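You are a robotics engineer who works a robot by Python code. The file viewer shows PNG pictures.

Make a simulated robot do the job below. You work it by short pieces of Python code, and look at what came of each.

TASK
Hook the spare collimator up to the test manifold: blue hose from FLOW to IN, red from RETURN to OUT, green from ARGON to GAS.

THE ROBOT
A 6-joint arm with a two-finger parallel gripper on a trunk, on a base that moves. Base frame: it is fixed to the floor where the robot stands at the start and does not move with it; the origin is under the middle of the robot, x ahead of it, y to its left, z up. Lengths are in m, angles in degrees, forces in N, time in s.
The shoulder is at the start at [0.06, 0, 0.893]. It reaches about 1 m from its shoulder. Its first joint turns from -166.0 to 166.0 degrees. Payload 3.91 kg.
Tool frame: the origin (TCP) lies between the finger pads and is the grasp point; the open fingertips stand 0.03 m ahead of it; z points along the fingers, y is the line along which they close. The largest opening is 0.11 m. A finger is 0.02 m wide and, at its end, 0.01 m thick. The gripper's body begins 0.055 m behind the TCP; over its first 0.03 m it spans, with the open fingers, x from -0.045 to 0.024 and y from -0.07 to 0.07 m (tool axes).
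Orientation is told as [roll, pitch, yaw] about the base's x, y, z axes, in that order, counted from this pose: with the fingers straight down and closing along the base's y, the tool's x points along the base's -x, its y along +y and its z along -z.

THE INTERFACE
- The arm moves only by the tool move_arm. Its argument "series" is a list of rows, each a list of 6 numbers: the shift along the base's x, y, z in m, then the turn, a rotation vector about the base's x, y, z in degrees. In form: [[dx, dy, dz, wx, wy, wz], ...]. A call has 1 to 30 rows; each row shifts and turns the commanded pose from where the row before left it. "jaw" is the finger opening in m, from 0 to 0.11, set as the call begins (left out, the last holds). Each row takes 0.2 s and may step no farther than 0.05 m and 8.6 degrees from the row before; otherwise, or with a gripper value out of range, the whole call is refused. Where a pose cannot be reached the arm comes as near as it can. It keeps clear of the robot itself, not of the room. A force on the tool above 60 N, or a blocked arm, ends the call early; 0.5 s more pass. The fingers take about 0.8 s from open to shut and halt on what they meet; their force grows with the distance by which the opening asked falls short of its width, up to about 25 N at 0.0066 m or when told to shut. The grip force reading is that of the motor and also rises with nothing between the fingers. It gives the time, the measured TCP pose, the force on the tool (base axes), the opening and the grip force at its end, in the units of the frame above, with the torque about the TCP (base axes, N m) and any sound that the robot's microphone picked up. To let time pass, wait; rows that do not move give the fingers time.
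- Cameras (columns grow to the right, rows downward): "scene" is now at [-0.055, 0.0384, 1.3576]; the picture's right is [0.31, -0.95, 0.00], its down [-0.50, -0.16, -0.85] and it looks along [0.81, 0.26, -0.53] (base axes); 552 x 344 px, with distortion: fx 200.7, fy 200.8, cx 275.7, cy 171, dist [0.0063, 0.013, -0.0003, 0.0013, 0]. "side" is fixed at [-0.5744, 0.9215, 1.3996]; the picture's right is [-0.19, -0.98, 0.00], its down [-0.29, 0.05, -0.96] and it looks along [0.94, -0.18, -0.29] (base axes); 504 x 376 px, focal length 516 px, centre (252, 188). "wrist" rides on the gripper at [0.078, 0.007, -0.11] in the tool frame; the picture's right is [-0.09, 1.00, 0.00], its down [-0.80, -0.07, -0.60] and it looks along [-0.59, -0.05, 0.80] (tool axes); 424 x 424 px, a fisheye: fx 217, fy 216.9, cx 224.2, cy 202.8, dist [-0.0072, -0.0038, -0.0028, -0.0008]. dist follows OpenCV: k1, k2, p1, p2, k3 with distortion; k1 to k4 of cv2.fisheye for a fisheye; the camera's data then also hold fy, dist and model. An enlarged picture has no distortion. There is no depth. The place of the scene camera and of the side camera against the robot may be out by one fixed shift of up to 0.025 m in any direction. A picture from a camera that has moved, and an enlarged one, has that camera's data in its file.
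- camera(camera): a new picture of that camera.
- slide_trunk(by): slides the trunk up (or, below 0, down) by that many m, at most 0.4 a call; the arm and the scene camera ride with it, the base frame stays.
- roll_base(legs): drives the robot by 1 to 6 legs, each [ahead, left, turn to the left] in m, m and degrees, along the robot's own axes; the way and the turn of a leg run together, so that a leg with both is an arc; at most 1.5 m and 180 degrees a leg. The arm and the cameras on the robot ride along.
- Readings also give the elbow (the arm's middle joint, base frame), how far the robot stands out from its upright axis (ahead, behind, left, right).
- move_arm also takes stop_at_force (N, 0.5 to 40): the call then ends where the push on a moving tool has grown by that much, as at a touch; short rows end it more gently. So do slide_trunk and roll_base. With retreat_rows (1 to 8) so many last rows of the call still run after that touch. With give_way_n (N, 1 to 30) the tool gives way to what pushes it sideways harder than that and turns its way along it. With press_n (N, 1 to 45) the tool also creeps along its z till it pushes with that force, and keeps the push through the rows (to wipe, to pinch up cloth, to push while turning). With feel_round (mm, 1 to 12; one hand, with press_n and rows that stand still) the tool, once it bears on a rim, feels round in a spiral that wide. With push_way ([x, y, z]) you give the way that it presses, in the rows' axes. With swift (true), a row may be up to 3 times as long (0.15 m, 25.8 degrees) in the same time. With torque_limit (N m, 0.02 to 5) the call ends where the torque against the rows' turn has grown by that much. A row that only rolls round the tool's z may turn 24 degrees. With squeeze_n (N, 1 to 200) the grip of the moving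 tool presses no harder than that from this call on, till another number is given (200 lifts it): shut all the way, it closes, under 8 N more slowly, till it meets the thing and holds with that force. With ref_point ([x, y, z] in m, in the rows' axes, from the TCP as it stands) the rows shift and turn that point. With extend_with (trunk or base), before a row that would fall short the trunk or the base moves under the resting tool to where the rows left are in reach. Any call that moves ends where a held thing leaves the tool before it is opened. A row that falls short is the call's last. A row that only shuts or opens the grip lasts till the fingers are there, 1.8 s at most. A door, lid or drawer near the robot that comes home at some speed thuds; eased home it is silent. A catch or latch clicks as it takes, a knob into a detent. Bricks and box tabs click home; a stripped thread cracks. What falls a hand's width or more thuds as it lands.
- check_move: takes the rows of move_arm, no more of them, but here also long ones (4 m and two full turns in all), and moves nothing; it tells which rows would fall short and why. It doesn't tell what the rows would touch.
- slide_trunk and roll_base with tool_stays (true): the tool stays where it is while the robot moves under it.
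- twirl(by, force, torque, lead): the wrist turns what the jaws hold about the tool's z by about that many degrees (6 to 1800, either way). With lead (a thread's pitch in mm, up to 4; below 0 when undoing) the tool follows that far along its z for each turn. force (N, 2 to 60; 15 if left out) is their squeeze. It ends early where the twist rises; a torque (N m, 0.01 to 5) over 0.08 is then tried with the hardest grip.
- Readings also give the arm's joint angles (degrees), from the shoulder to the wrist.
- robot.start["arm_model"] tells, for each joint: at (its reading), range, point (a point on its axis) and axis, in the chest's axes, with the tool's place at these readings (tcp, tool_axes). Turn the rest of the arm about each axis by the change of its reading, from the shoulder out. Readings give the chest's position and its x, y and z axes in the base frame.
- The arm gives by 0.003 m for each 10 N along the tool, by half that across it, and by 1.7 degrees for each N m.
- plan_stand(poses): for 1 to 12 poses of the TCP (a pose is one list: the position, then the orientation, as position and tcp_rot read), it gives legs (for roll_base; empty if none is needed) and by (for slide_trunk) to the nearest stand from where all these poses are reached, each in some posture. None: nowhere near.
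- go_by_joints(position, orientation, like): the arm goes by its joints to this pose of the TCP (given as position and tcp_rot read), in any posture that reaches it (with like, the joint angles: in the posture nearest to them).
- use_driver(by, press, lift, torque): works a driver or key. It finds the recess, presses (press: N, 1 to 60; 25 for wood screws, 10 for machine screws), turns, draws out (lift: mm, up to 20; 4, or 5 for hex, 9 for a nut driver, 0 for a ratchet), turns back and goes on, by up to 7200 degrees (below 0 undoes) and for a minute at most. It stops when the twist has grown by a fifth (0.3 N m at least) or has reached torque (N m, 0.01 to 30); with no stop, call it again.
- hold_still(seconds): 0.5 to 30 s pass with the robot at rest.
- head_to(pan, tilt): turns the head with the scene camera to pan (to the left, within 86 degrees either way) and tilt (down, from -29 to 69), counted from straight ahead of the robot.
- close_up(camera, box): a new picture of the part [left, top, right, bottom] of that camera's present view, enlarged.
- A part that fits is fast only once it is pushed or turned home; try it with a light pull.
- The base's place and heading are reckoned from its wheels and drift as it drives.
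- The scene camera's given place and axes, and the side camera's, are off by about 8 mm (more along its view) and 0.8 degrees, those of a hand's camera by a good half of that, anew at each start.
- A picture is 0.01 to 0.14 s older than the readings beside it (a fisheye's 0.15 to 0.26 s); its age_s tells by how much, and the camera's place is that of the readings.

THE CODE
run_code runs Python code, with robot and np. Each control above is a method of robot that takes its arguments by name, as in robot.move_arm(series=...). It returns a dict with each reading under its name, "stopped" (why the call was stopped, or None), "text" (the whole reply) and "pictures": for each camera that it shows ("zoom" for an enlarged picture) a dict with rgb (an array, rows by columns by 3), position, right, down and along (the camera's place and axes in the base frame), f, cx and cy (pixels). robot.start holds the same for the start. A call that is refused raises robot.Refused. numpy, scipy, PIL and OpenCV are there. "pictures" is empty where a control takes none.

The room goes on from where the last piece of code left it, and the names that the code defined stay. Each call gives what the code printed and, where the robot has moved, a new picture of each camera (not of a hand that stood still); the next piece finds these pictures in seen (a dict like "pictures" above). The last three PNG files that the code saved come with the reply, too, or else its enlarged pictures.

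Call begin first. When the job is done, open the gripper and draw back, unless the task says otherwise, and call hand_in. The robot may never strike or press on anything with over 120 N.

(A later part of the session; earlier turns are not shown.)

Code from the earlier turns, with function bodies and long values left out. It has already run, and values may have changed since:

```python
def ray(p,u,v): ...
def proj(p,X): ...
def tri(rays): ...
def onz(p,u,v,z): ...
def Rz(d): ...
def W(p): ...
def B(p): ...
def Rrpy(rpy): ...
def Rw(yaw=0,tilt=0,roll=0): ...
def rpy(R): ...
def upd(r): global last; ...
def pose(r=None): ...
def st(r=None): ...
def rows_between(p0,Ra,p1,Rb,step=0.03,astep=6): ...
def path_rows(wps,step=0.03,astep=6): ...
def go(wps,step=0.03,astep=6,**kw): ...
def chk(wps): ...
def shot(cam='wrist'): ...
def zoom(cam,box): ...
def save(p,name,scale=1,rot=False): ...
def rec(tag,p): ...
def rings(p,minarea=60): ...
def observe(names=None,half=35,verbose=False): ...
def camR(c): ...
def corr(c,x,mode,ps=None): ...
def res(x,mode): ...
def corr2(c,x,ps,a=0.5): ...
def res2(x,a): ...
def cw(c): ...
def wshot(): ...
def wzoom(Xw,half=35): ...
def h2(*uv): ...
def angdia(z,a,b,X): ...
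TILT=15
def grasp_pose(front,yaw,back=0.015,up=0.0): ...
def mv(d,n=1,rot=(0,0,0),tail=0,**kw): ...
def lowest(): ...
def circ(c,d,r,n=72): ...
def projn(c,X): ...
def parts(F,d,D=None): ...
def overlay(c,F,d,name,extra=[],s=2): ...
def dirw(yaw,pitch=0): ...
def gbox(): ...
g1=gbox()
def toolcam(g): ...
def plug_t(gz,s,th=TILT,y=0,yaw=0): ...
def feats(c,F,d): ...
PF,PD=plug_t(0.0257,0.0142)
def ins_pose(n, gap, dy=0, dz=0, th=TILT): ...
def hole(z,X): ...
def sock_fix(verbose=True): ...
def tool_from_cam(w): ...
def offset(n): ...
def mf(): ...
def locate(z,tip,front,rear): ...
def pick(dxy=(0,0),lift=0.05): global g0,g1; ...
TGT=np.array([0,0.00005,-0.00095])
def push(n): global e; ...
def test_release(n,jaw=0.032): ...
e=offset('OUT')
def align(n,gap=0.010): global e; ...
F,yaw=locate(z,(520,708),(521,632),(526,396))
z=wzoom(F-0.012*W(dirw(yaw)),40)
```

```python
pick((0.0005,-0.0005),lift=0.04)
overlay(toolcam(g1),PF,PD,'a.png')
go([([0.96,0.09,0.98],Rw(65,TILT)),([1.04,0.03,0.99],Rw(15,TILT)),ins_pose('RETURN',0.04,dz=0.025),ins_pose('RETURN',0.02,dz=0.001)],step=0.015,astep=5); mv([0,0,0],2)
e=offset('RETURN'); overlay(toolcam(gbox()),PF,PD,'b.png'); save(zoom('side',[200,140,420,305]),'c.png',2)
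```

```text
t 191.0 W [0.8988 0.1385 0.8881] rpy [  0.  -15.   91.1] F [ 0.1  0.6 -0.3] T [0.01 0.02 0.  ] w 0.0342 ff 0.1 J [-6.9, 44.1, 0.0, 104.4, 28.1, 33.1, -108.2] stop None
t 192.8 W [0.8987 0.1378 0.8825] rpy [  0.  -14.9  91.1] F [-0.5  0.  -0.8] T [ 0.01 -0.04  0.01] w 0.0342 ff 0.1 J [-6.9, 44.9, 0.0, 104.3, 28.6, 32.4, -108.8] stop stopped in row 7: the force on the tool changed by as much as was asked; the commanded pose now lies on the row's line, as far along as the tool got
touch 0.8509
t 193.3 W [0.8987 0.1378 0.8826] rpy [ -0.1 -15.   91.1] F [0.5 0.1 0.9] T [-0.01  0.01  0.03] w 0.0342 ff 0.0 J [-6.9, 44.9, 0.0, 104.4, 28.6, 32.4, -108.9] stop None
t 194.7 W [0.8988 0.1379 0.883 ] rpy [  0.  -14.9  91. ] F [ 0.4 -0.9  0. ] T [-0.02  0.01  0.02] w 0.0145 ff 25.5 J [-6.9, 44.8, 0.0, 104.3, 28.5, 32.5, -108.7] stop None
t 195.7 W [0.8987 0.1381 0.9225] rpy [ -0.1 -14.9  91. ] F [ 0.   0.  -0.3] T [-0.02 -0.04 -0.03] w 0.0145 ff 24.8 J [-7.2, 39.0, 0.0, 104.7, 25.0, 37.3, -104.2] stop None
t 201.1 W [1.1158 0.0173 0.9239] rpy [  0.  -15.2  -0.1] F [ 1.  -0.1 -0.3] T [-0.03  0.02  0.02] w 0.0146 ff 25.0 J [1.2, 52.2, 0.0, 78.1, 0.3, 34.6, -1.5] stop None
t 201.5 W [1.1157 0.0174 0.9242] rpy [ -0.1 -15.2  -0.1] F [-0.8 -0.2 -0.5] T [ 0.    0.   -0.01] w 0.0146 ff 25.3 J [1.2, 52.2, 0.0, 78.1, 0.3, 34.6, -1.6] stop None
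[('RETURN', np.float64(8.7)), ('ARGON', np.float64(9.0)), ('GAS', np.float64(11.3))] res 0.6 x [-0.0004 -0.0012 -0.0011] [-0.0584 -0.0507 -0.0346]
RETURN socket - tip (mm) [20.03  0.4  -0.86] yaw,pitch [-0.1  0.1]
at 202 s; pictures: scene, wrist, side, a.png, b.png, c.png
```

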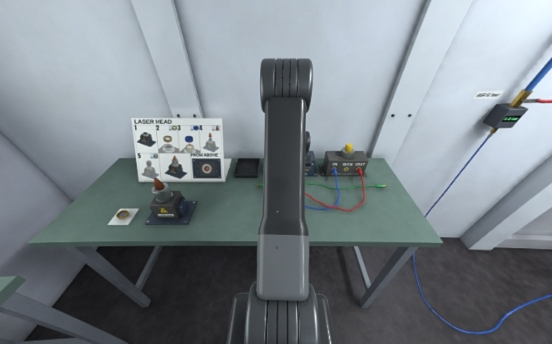

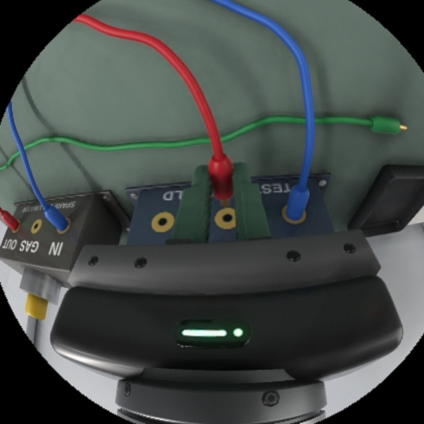

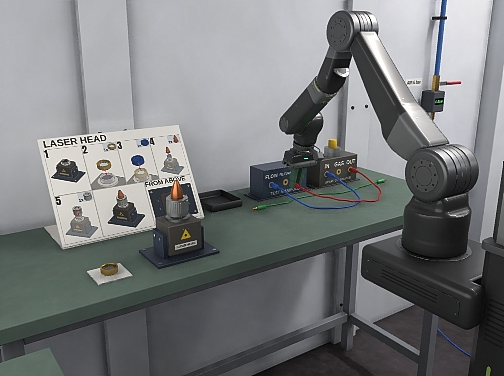

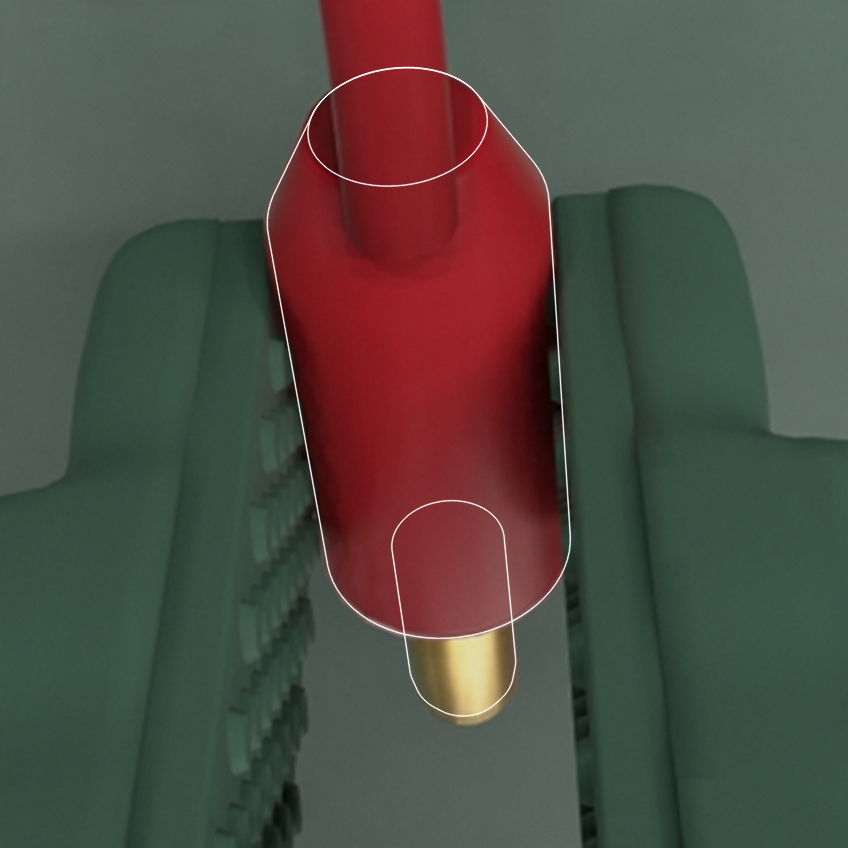

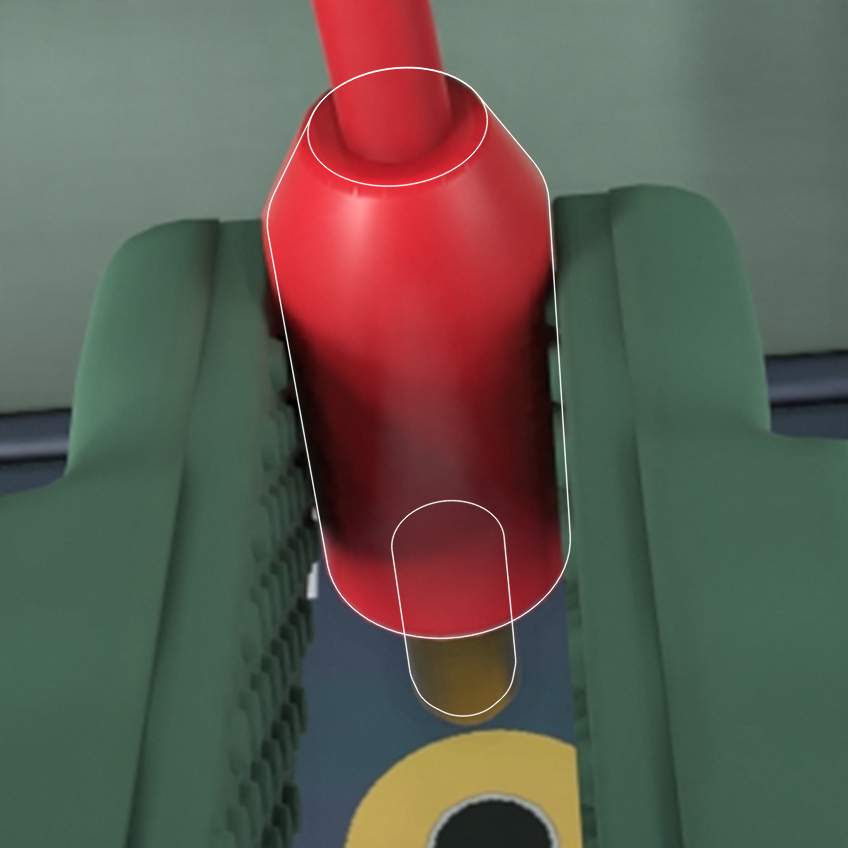

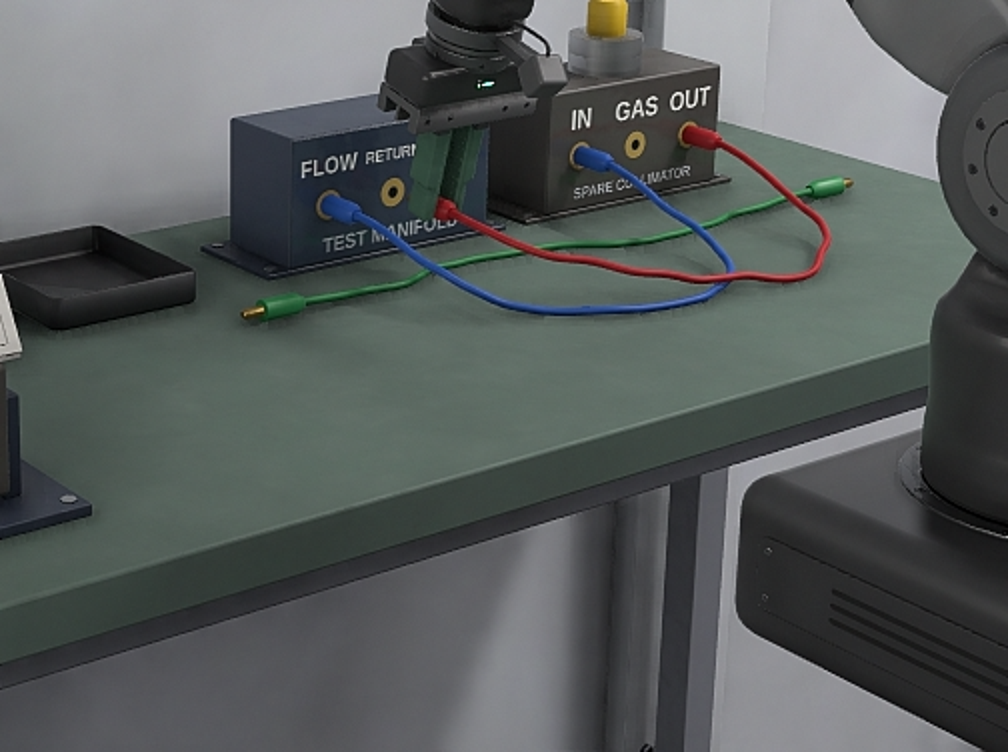

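```python
TGT=np.array([0,0.0,-0.0006])
align('RETURN'); save(gbox(),'a.png',2); ok=push('RETURN'); save(gbox(),'b.png',2)
```

```text
[('RETURN', np.float64(8.7)), ('ARGON', np.float64(9.0)), ('GAS', np.float64(11.3))] res 0.6 x [-0.0004 -0.0012 -0.0011] [-0.0608 -0.0505 -0.0297]
RETURN socket - tip (mm) [20.04  0.4  -0.85] yaw,pitch [-0.1  0.1]
t 202.4 W [1.1253 0.0199 0.9249] rpy [ -0.1 -15.2  -0.1] F [-0.3  0.2 -0.7] T [-0.02 -0.02  0.  ] w 0.0146 ff 25.1 J [1.0, 53.0, 0.0, 76.2, 0.3, 35.7, -1.4] stop None
[('RETURN', np.float64(8.6)), ('ARGON', np.float64(9.0))] res 0.1 x [ 0.0003 -0.0003 -0.0003] [-0.0074 -0.0038  0.0137]
RETURN socket - tip (mm) [10.   -0.39 -0.82] yaw,pitch [-0.2  0.1]
t 204.4 W [1.1435 0.0181 0.9246] rpy [ -0.2 -14.7  -0.2] F [-3.9 -1.4 -1.6] T [-0.09  0.1  -0.06] w 0.0146 ff 25.1 J [1.0, 54.7, 0.0, 72.5, 0.1, 38.0, -1.1] stop None
t 205.1 W [1.1435 0.0181 0.9245] rpy [ -0.2 -14.7  -0.2] F [-3.3 -2.7 -0.4] T [-0.06  0.06 -0.06] w 0.0146 ff 24.7 J [1.0, 54.7, 0.0, 72.5, 0.0, 37.9, -1.0] stop None
[-3.5 -2.1 -0.6]
[('ARGON', np.float64(9.1))] res 0.0 x [-0.0005 -0.0009 -0.    ] [ 0.0217 -0.0116  0.0338]
RETURN socket - tip (mm) [-7.01  0.12 -0.17] yaw,pitch [-0.2 -0.2]
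t 207.7 W [1.1529 0.0192 0.9244] rpy [ -0.1 -14.5   0. ] F [-13.2   0.7   1.5] T [0.   0.18 0.03] w 0.0145 ff 25.1 J [1.0, 55.8, 0.0, 69.9, 0.3, 39.9, -1.4] stop None heard=snap
t 208.4 W [1.1529 0.0192 0.9244] rpy [ -0.1 -14.5   0. ] F [-12.5   0.5   1.6] T [0.01 0.18 0.01] w 0.0145 ff 25.2 J [1.0, 55.8, 0.0, 69.9, 0.3, 39.9, -1.4] stop None
[-12.4   0.1   1.6]
[('ARGON', np.float64(9.0))] res 0.0 x [-0.      0.0003 -0.0002] [-0.01   -0.0063 -0.0073]
RETURN socket - tip (mm) [-16.57   0.4    0.38] yaw,pitch [-0.1 -0.5]
at 208 s; pictures: scene, wrist, side, a.png, b.png
```

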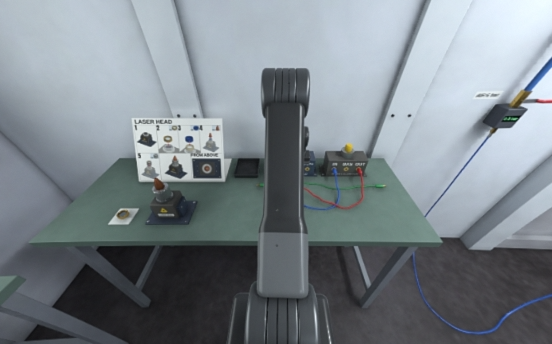

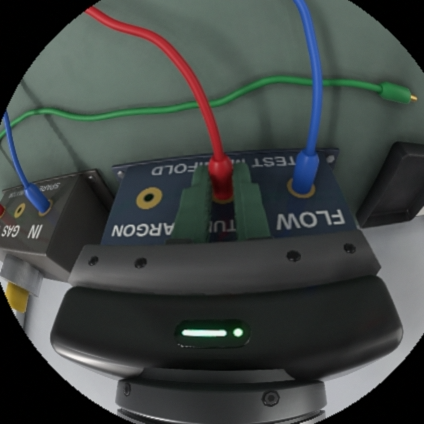

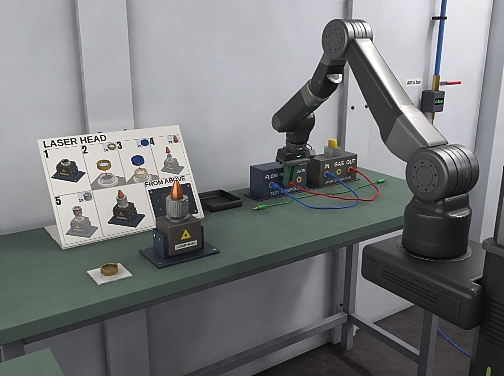

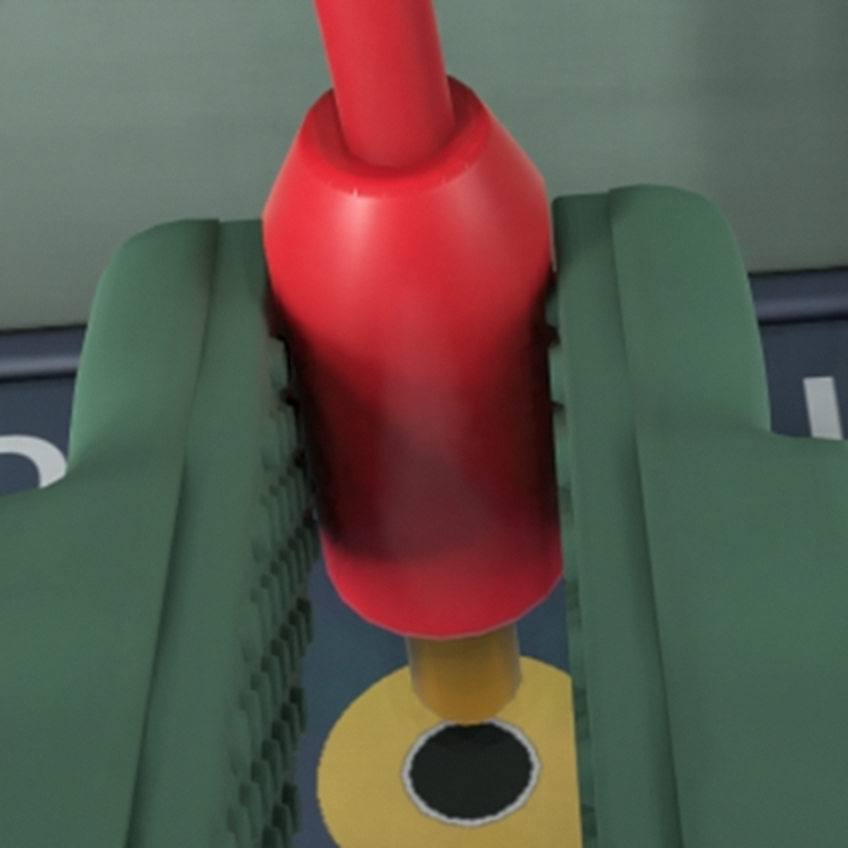

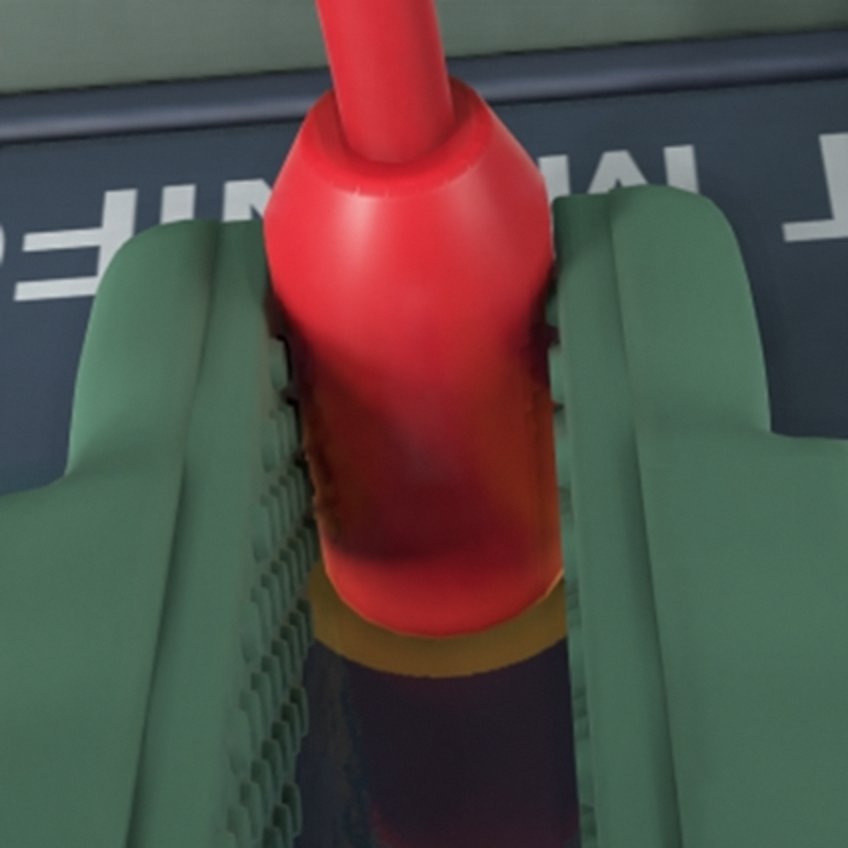

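```python
test_release('RETURN')
go([([1.08,0.06,1.03],Rw(10,TILT)),([1.07,0.17,1.01],Rw(90,TILT)),([1.09,0.17,0.96],Rw(90,TILT))],jaw=0.032); mv([0,0,0],2)
z=wzoom([1.10,0.185,0.858],45); save(z,'b.png',2)
```

```text
t 209.5 W [1.1528 0.0193 0.9242] rpy [ -0.1 -14.7  -0.1] F [-2.9  0.3 -2.8] T [0.02 0.2  0.05] w 0.0145 ff 25.3 J [1.0, 55.5, 0.0, 70.4, 0.3, 39.3, -1.4] stop None
[-3.7  0.1 -2.1]
t 210.4 W [1.1527 0.0193 0.9241] rpy [ -0.2 -14.9   0. ] F [ 3.5  0.8 -4.8] T [-0.01  0.07  0.02] w 0.0145 ff 24.8 J [1.0, 55.3, 0.0, 70.9, 0.3, 38.7, -1.4] stop None
[ 2.6  0.  -3. ]
[('ARGON', np.float64(9.0))] res 0.0 x [0.0002 0.0003 0.0001] [-0.0051  0.0079 -0.0109]
RETURN socket - tip (mm) [-16.63   0.41   0.41] yaw,pitch [-0.1 -0.1]
t 211.3 W [1.1527 0.0193 0.9241] rpy [ -0.2 -14.8   0. ] F [ 0.6 -0.1 -3.3] T [-0.01  0.05  0.04] w 0.0145 ff 25.3 J [1.0, 55.4, 0.0, 70.7, 0.3, 38.8, -1.4] stop None
[ 0.6  0.6 -3.4]
[('ARGON', np.float64(9.0))] res 0.0 x [0.0002 0.0003 0.0001] [-0.0063  0.0071 -0.0117]
RETURN socket - tip (mm) [-16.63   0.41   0.42] yaw,pitch [-0.1 -0.1]
t 212.5 W [1.1524 0.0201 0.9236] rpy [ -0.2 -15.    0. ] F [0.4 0.4 1.1] T [-0.03  0.04 -0.02] w 0.0315 ff 0.1 J [1.1, 55.3, 0.0, 70.8, 0.3, 38.7, -1.5] stop None
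t 213.7 W [1.1421 0.0189 0.9695] rpy [ -0.2 -15.    0. ] F [-0.1 -0.6  0.8] T [ 0.04  0.02 -0.01] w 0.0315 ff 0.2 J [1.1, 50.3, 0.0, 72.3, 0.3, 42.2, -1.5] stop None
t 218.2 W [1.0887 0.1712 0.961 ] rpy [  0.3 -15.3  89.9] F [ 0.7  0.4 -0.1] T [-0.03 -0.03 -0.01] w 0.0315 ff 0.2 J [-8.2, 50.3, 0.0, 70.5, 17.9, 58.3, -91.1] stop None
t 218.6 W [1.0885 0.1712 0.9613] rpy [  0.2 -15.3  89.9] F [1.1 1.1 0.4] T [-0.02  0.03  0.01] w 0.0315 ff 0.0 J [-8.2, 50.3, 0.0, 70.5, 17.9, 58.3, -91.1] stop None
at 219 s; pictures: scene, wrist, side, a.png, b.png
```

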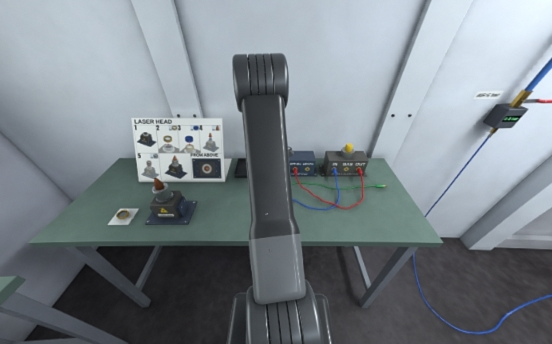

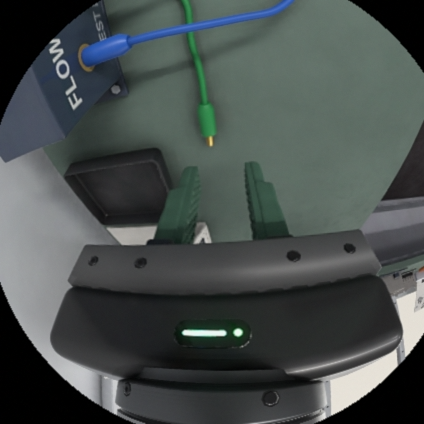

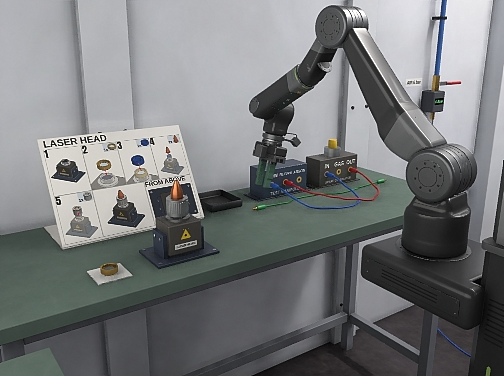

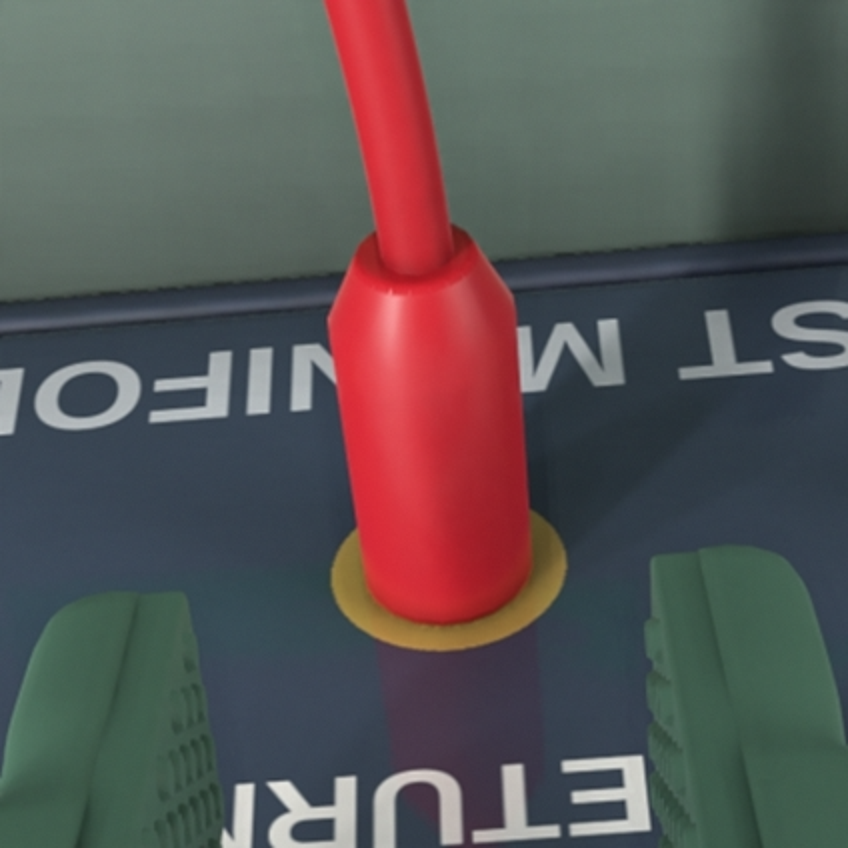

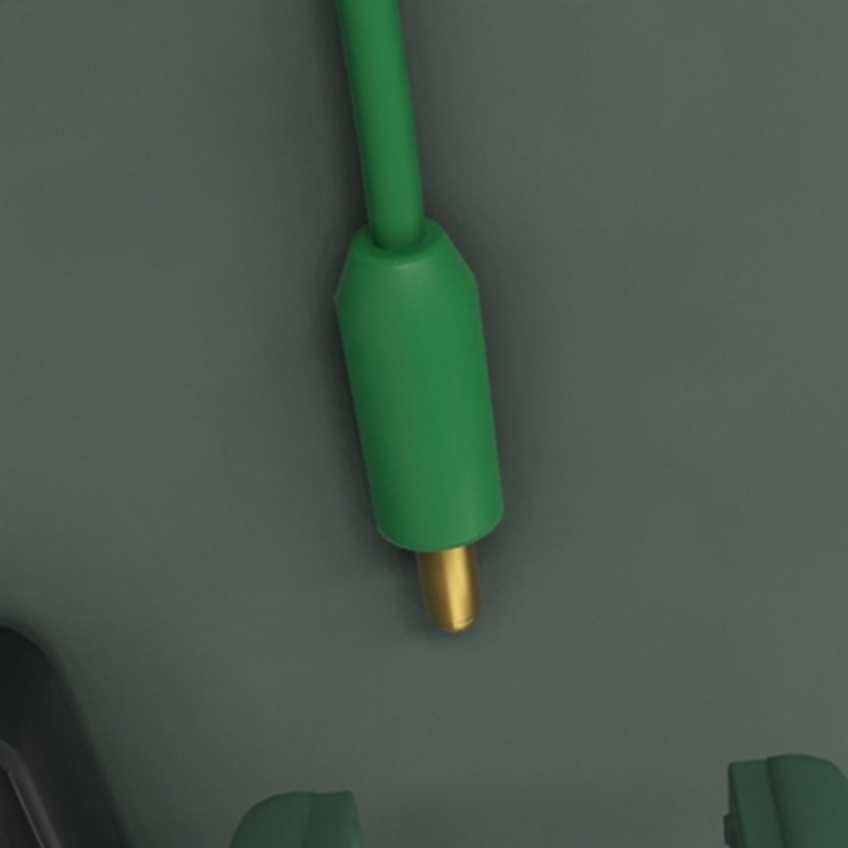

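```python
F,yaw=locate(z,(453,605),(440,515),(397,236))
go([grasp_pose(F,yaw,up=0.02)],step=0.02); mv([0,0,0],2)
z=wzoom(F-0.012*W(dirw(yaw)),40); overlay(z,B(F),dirw(yaw),'a.png')
save(zoom('side',[210,120,340,220]),'b.png',2)
```

```text
front [1.1013 0.1901 0.858 ] yaw 89.7 len 0.0475
t 220.0 W [1.1001 0.1673 0.9016] rpy [  0.  -15.   89.8] F [-0.3  0.3  0.3] T [-0.02 -0.01 -0.01] w 0.0315 ff 0.1 J [-7.8, 56.8, 0.0, 68.9, 18.5, 53.6, -93.2] stop None
t 220.5 W [1.1006 0.1673 0.9013] rpy [  0.  -15.   89.8] F [-1.3 -0.2 -0.4] T [-0.01 -0.02 -0.04] w 0.0315 ff 0.1 J [-7.8, 56.9, 0.0, 68.8, 18.5, 53.7, -93.1] stop None
at 221 s; pictures: scene, wrist, side, a.png, b.png
```

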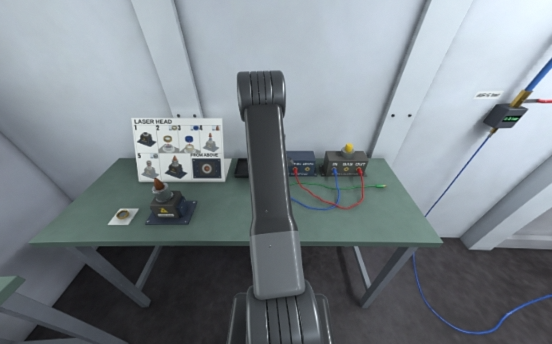

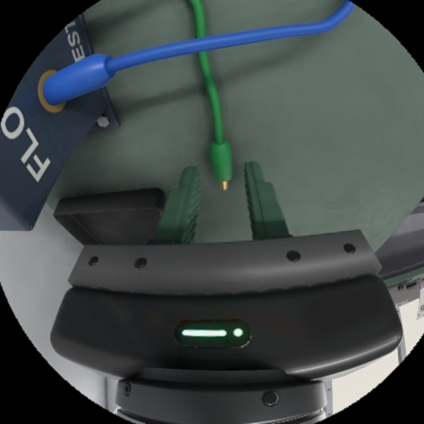

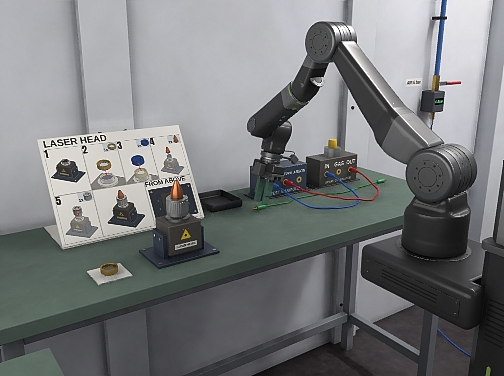

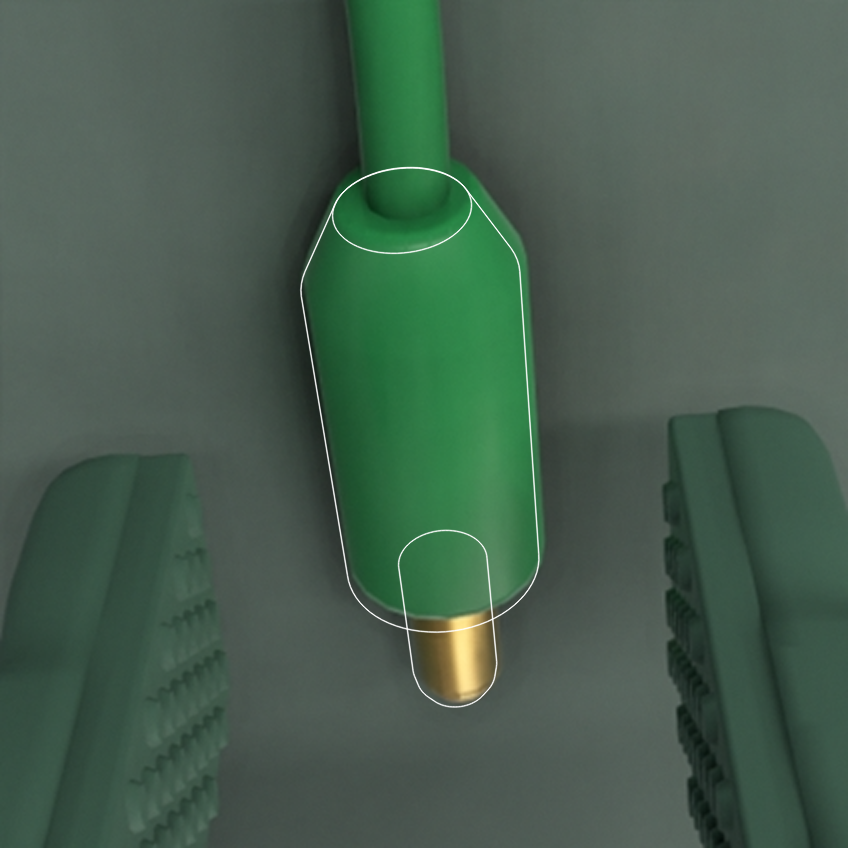

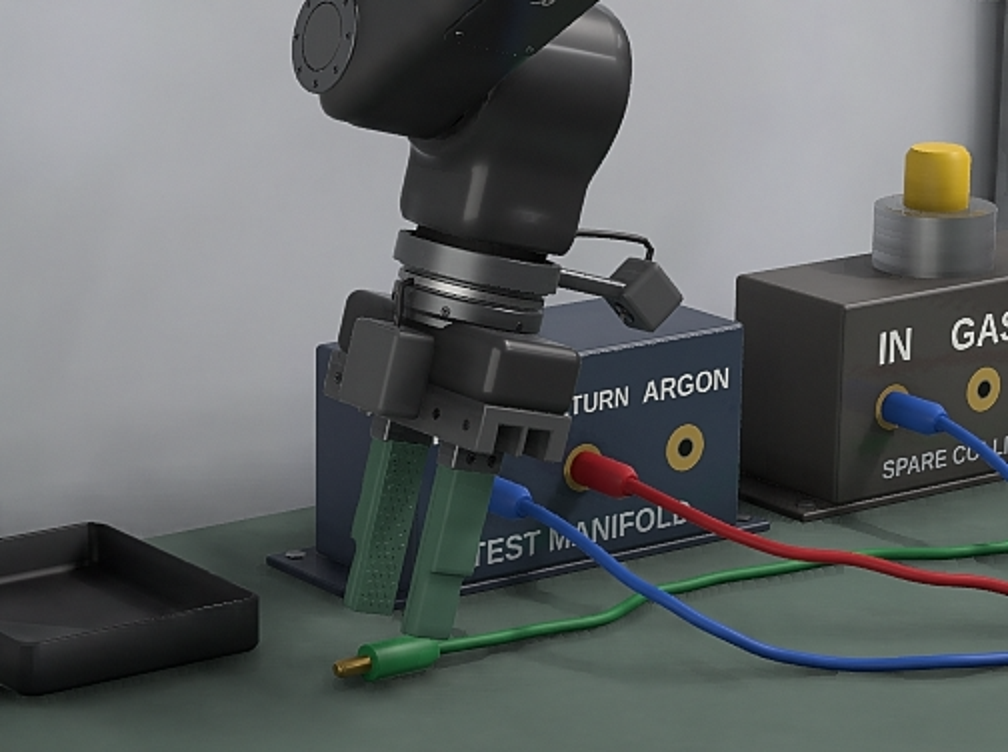

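```python
mv([0,-0.0005,-0.011],3,stop_at_force=4)
pick((0.0,0.0),lift=0.015)
overlay(toolcam(g1),PF,PD,'a.png')
go([([1.10,0.27,0.91],Rw(90,TILT)),([1.09,0.36,0.98],Rw(90,TILT))],step=0.015)
save(zoom('side',[170,120,400,293]),'b.png',2)
```

```text
t 221.5 W [1.1009 0.1659 0.8911] rpy [  0.  -15.   89.8] F [-0.2 -1.1 -0.8] T [-0.03  0.01  0.03] w 0.0315 ff 0.1 J [-7.8, 57.9, 0.0, 68.8, 18.8, 52.6, -93.6] stop None
t 222.3 W [1.1006 0.1666 0.888 ] rpy [  0.  -15.   89.8] F [-0.2 -0.2 -0.2] T [-0.03 -0.02  0.  ] w 0.0315 ff 0.1 J [-7.7, 58.2, 0.0, 68.8, 18.9, 52.4, -93.7] stop None
t 224.2 W [1.1014 0.1673 0.8829] rpy [  0.  -15.   89.8] F [-0.2  0.7  1.3] T [-0.01 -0.01 -0.01] w 0.0315 ff 0.1 J [-7.8, 58.8, 0.0, 68.8, 19.0, 51.8, -94.0] stop stopped in row 7: the force on the tool changed by as much as was asked; the commanded pose now lies on the row's line, as far along as the tool got
touch 0.8513
t 224.8 W [1.101  0.1656 0.8833] rpy [  0.  -15.   89.8] F [-1.   0.4 -0.9] T [ 0.02  0.01 -0.01] w 0.0315 ff 0.0 J [-7.8, 58.6, 0.0, 68.9, 19.0, 51.9, -93.9] stop None
t 226.0 W [1.1012 0.1659 0.8833] rpy [  0.  -15.   89.8] F [0.2 0.  0.8] T [-0.01  0.03 -0.01] w 0.0146 ff 25.3 J [-7.8, 58.7, 0.0, 68.7, 19.0, 52.0, -93.9] stop None
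t 227.1 W [1.1007 0.1665 0.8975] rpy [  0.1 -14.9  89.7] F [ 0.2  0.1 -0.5] T [-0.01  0.01  0.01] w 0.0146 ff 24.7 J [-7.7, 57.3, 0.0, 68.9, 18.6, 53.2, -93.4] stop None
t 231.2 W [1.0896 0.3602 0.9806] rpy [  0.  -14.8  89.7] F [-1.  -0.5 -0.4] T [ 0.01  0.01 -0.01] w 0.0146 ff 25.4 J [-26.0, 52.6, 0.0, 62.2, 15.7, 59.4, -71.4] stop None
at 231 s; pictures: scene, wrist, side, a.png, b.png
```

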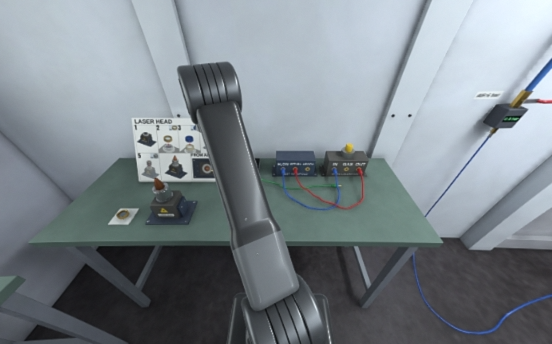

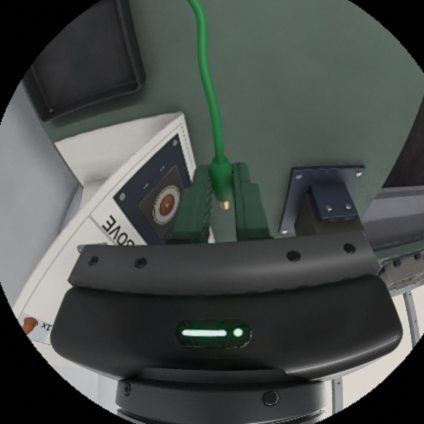

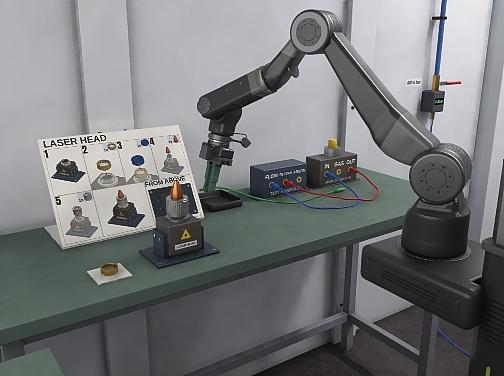

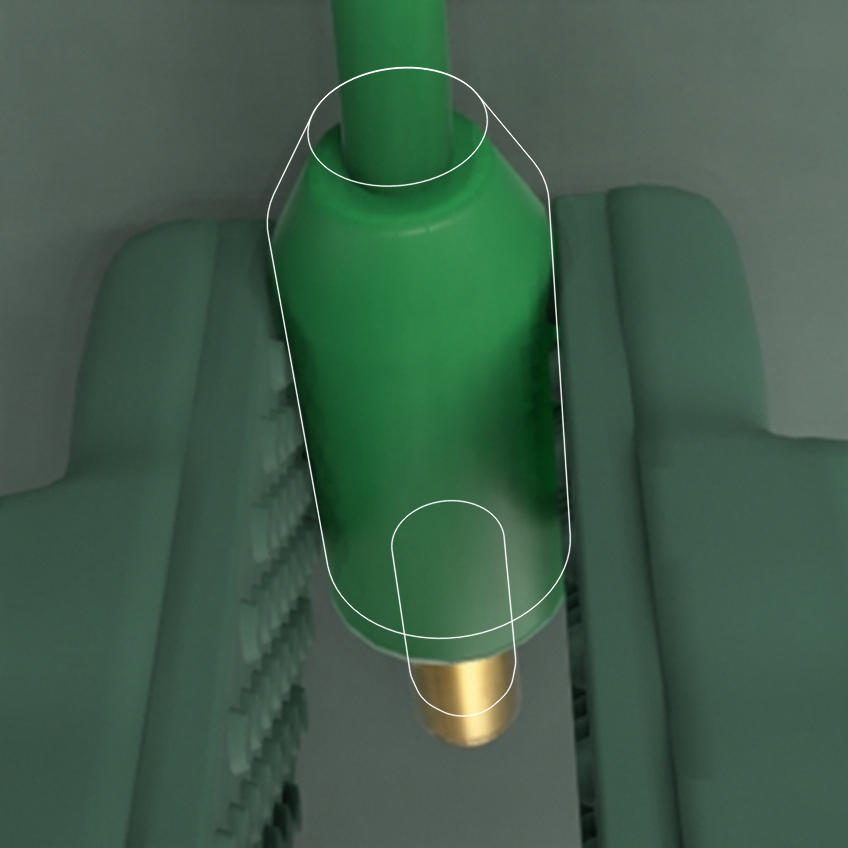

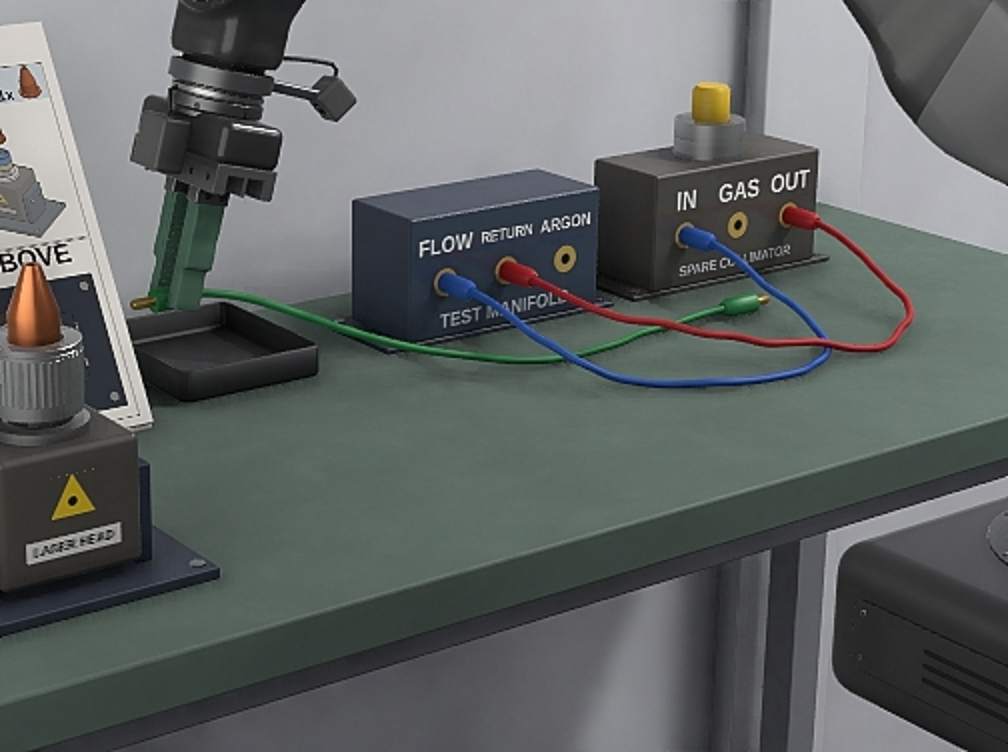

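```python
wps=[([1.08,0.43,1.06],Rw(90,TILT)),([1.07,0.52,1.13],Rw(90,TILT)),([1.06,0.62,1.19],Rw(90,TILT))]
chk(wps); go(wps,step=0.012)
save(zoom('side',[120,70,390,271]),'b.png',2)
```

```text
every row is in reach
t 237.6 W [1.06   0.6194 1.1892] rpy [  0.2 -15.3  90.3] F [0.5 0.1 0.3] T [0.04 0.03 0.  ] w 0.0146 ff 25.4 J [-45.7, 61.4, 0.0, 11.4, 10.9, 96.1, -42.6] stop None
at 238 s; pictures: scene, wrist, side, b.png
```

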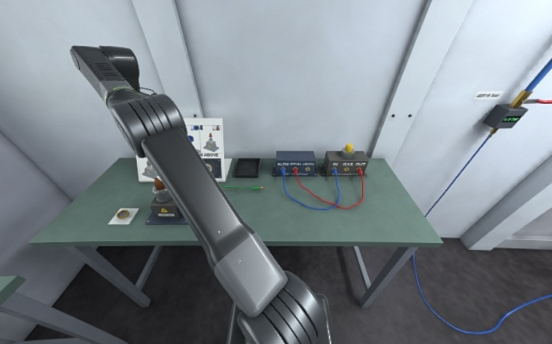

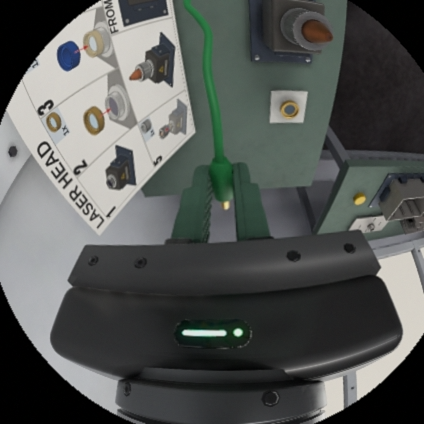

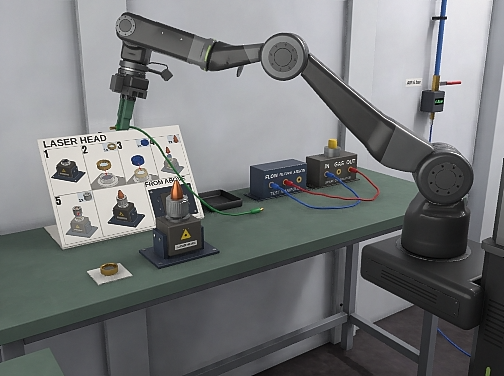

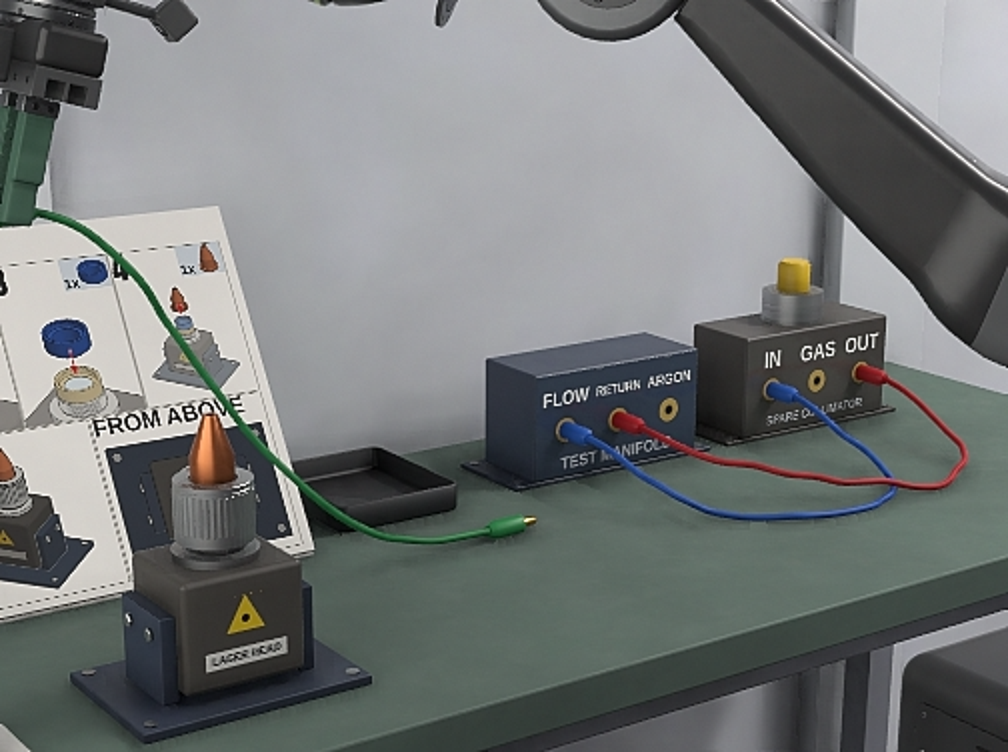

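```python
wps=[([1.02,0.52,1.29],Rw(90,TILT)),([0.98,0.42,1.38],Rw(80,TILT+5))]
chk(wps+[([0.98,0.36,1.44],Rw(60,25)),([1.02,0.28,1.44],Rw(0,25))]); go(wps,step=0.012)
```

```text
every row is in reach
t 243.0 W [0.9786 0.4201 1.3805] rpy [ -0.1 -19.7  80.3] F [-0.1  0.2  0. ] T [ 0.03 -0.03  0.03] w 0.0146 ff 25.1 J [-36.4, 28.3, 0.0, 38.7, 13.7, 98.1, -40.4] stop None
at 243 s; pictures: scene, wrist, side
```

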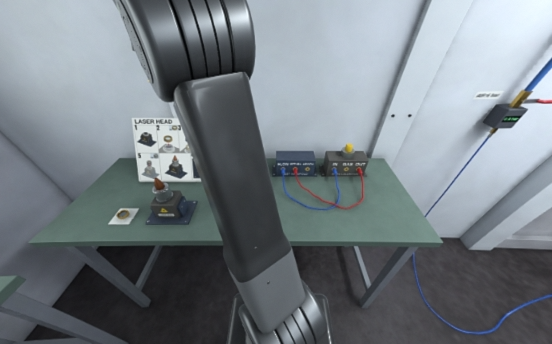

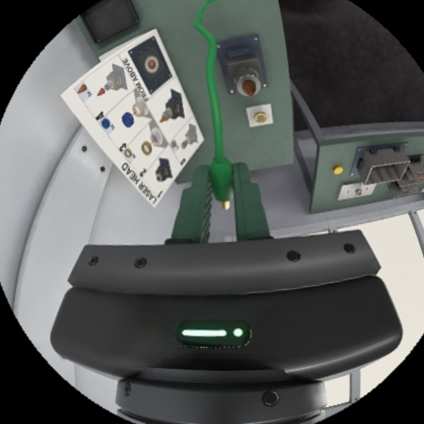

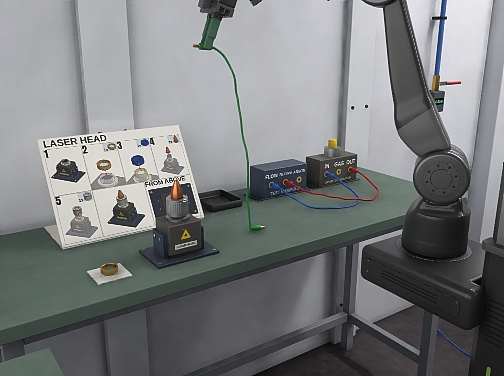

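```python
wps=[([0.99,0.38,1.45],Rw(60,25)),([1.02,0.30,1.45],Rw(0,25)),([1.02,0.26,1.45],Rw(-30,25))]
chk(wps); go(wps,step=0.008,astep=3); upd(robot.hold_still(seconds=2))
save(zoom('side',[170,120,400,293]),'b.png',2)
```

```text
every row is in reach
t 253.9 W [1.0224 0.26   1.451 ] rpy [ -0.3 -25.1 -30.3] F [ 0.8  0.5 -0.7] T [-0.   -0.03  0.03] w 0.0147 ff 25.2 J [-32.7, 25.9, 0.0, 37.9, -22.8, 103.1, 55.0] stop None
at 256 s; pictures: scene, wrist, side, b.png
```

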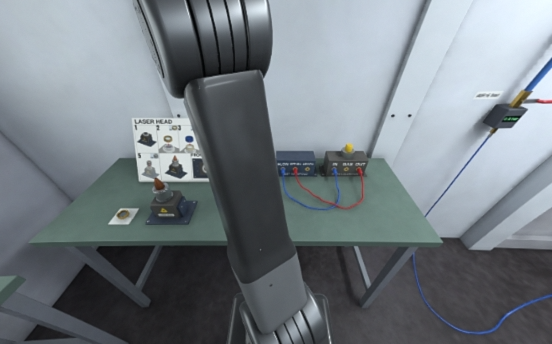

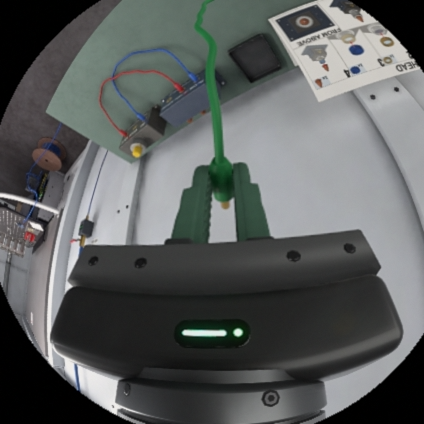

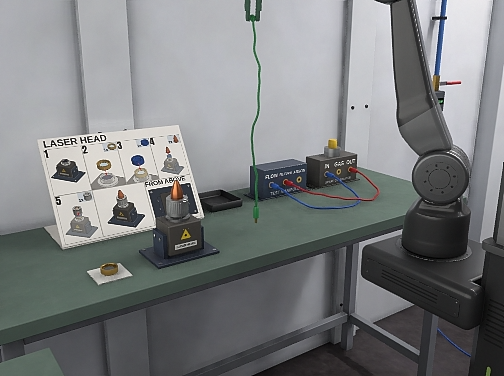

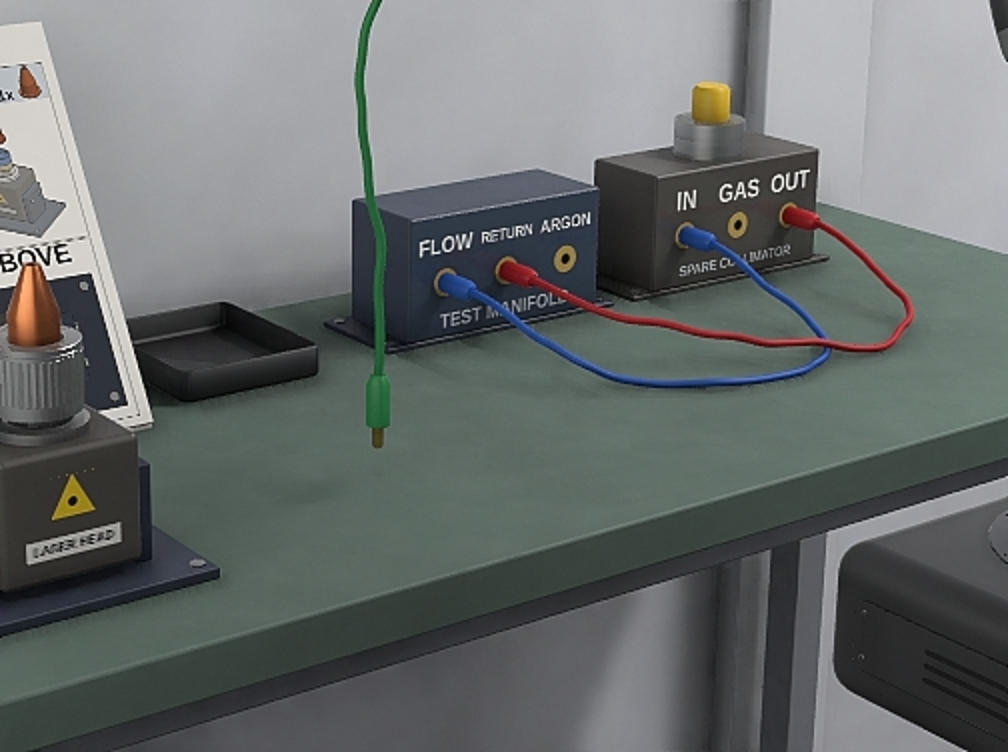

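```python
wps=[([1.02,0.24,1.415],Rw(-40,25)),([1.02,0.17,1.385],Rw(-45,22)),([1.02,0.08,1.31],Rw(-50,20))]
chk(wps); go(wps,step=0.01,astep=3)
save(zoom('side',[170,120,400,293]),'b.png',2)
```

```text
every row is in reach
t 262.0 W [1.0195 0.0813 1.3093] rpy [  0.1 -20.4 -50.1] F [-0.6  0.4 -0.6] T [-0.01 -0.02  0.  ] w 0.0146 ff 24.9 J [-12.6, 19.6, 0.0, 67.5, -18.1, 83.4, 63.1] stop None
at 263 s; pictures: scene, wrist, side, b.png
```

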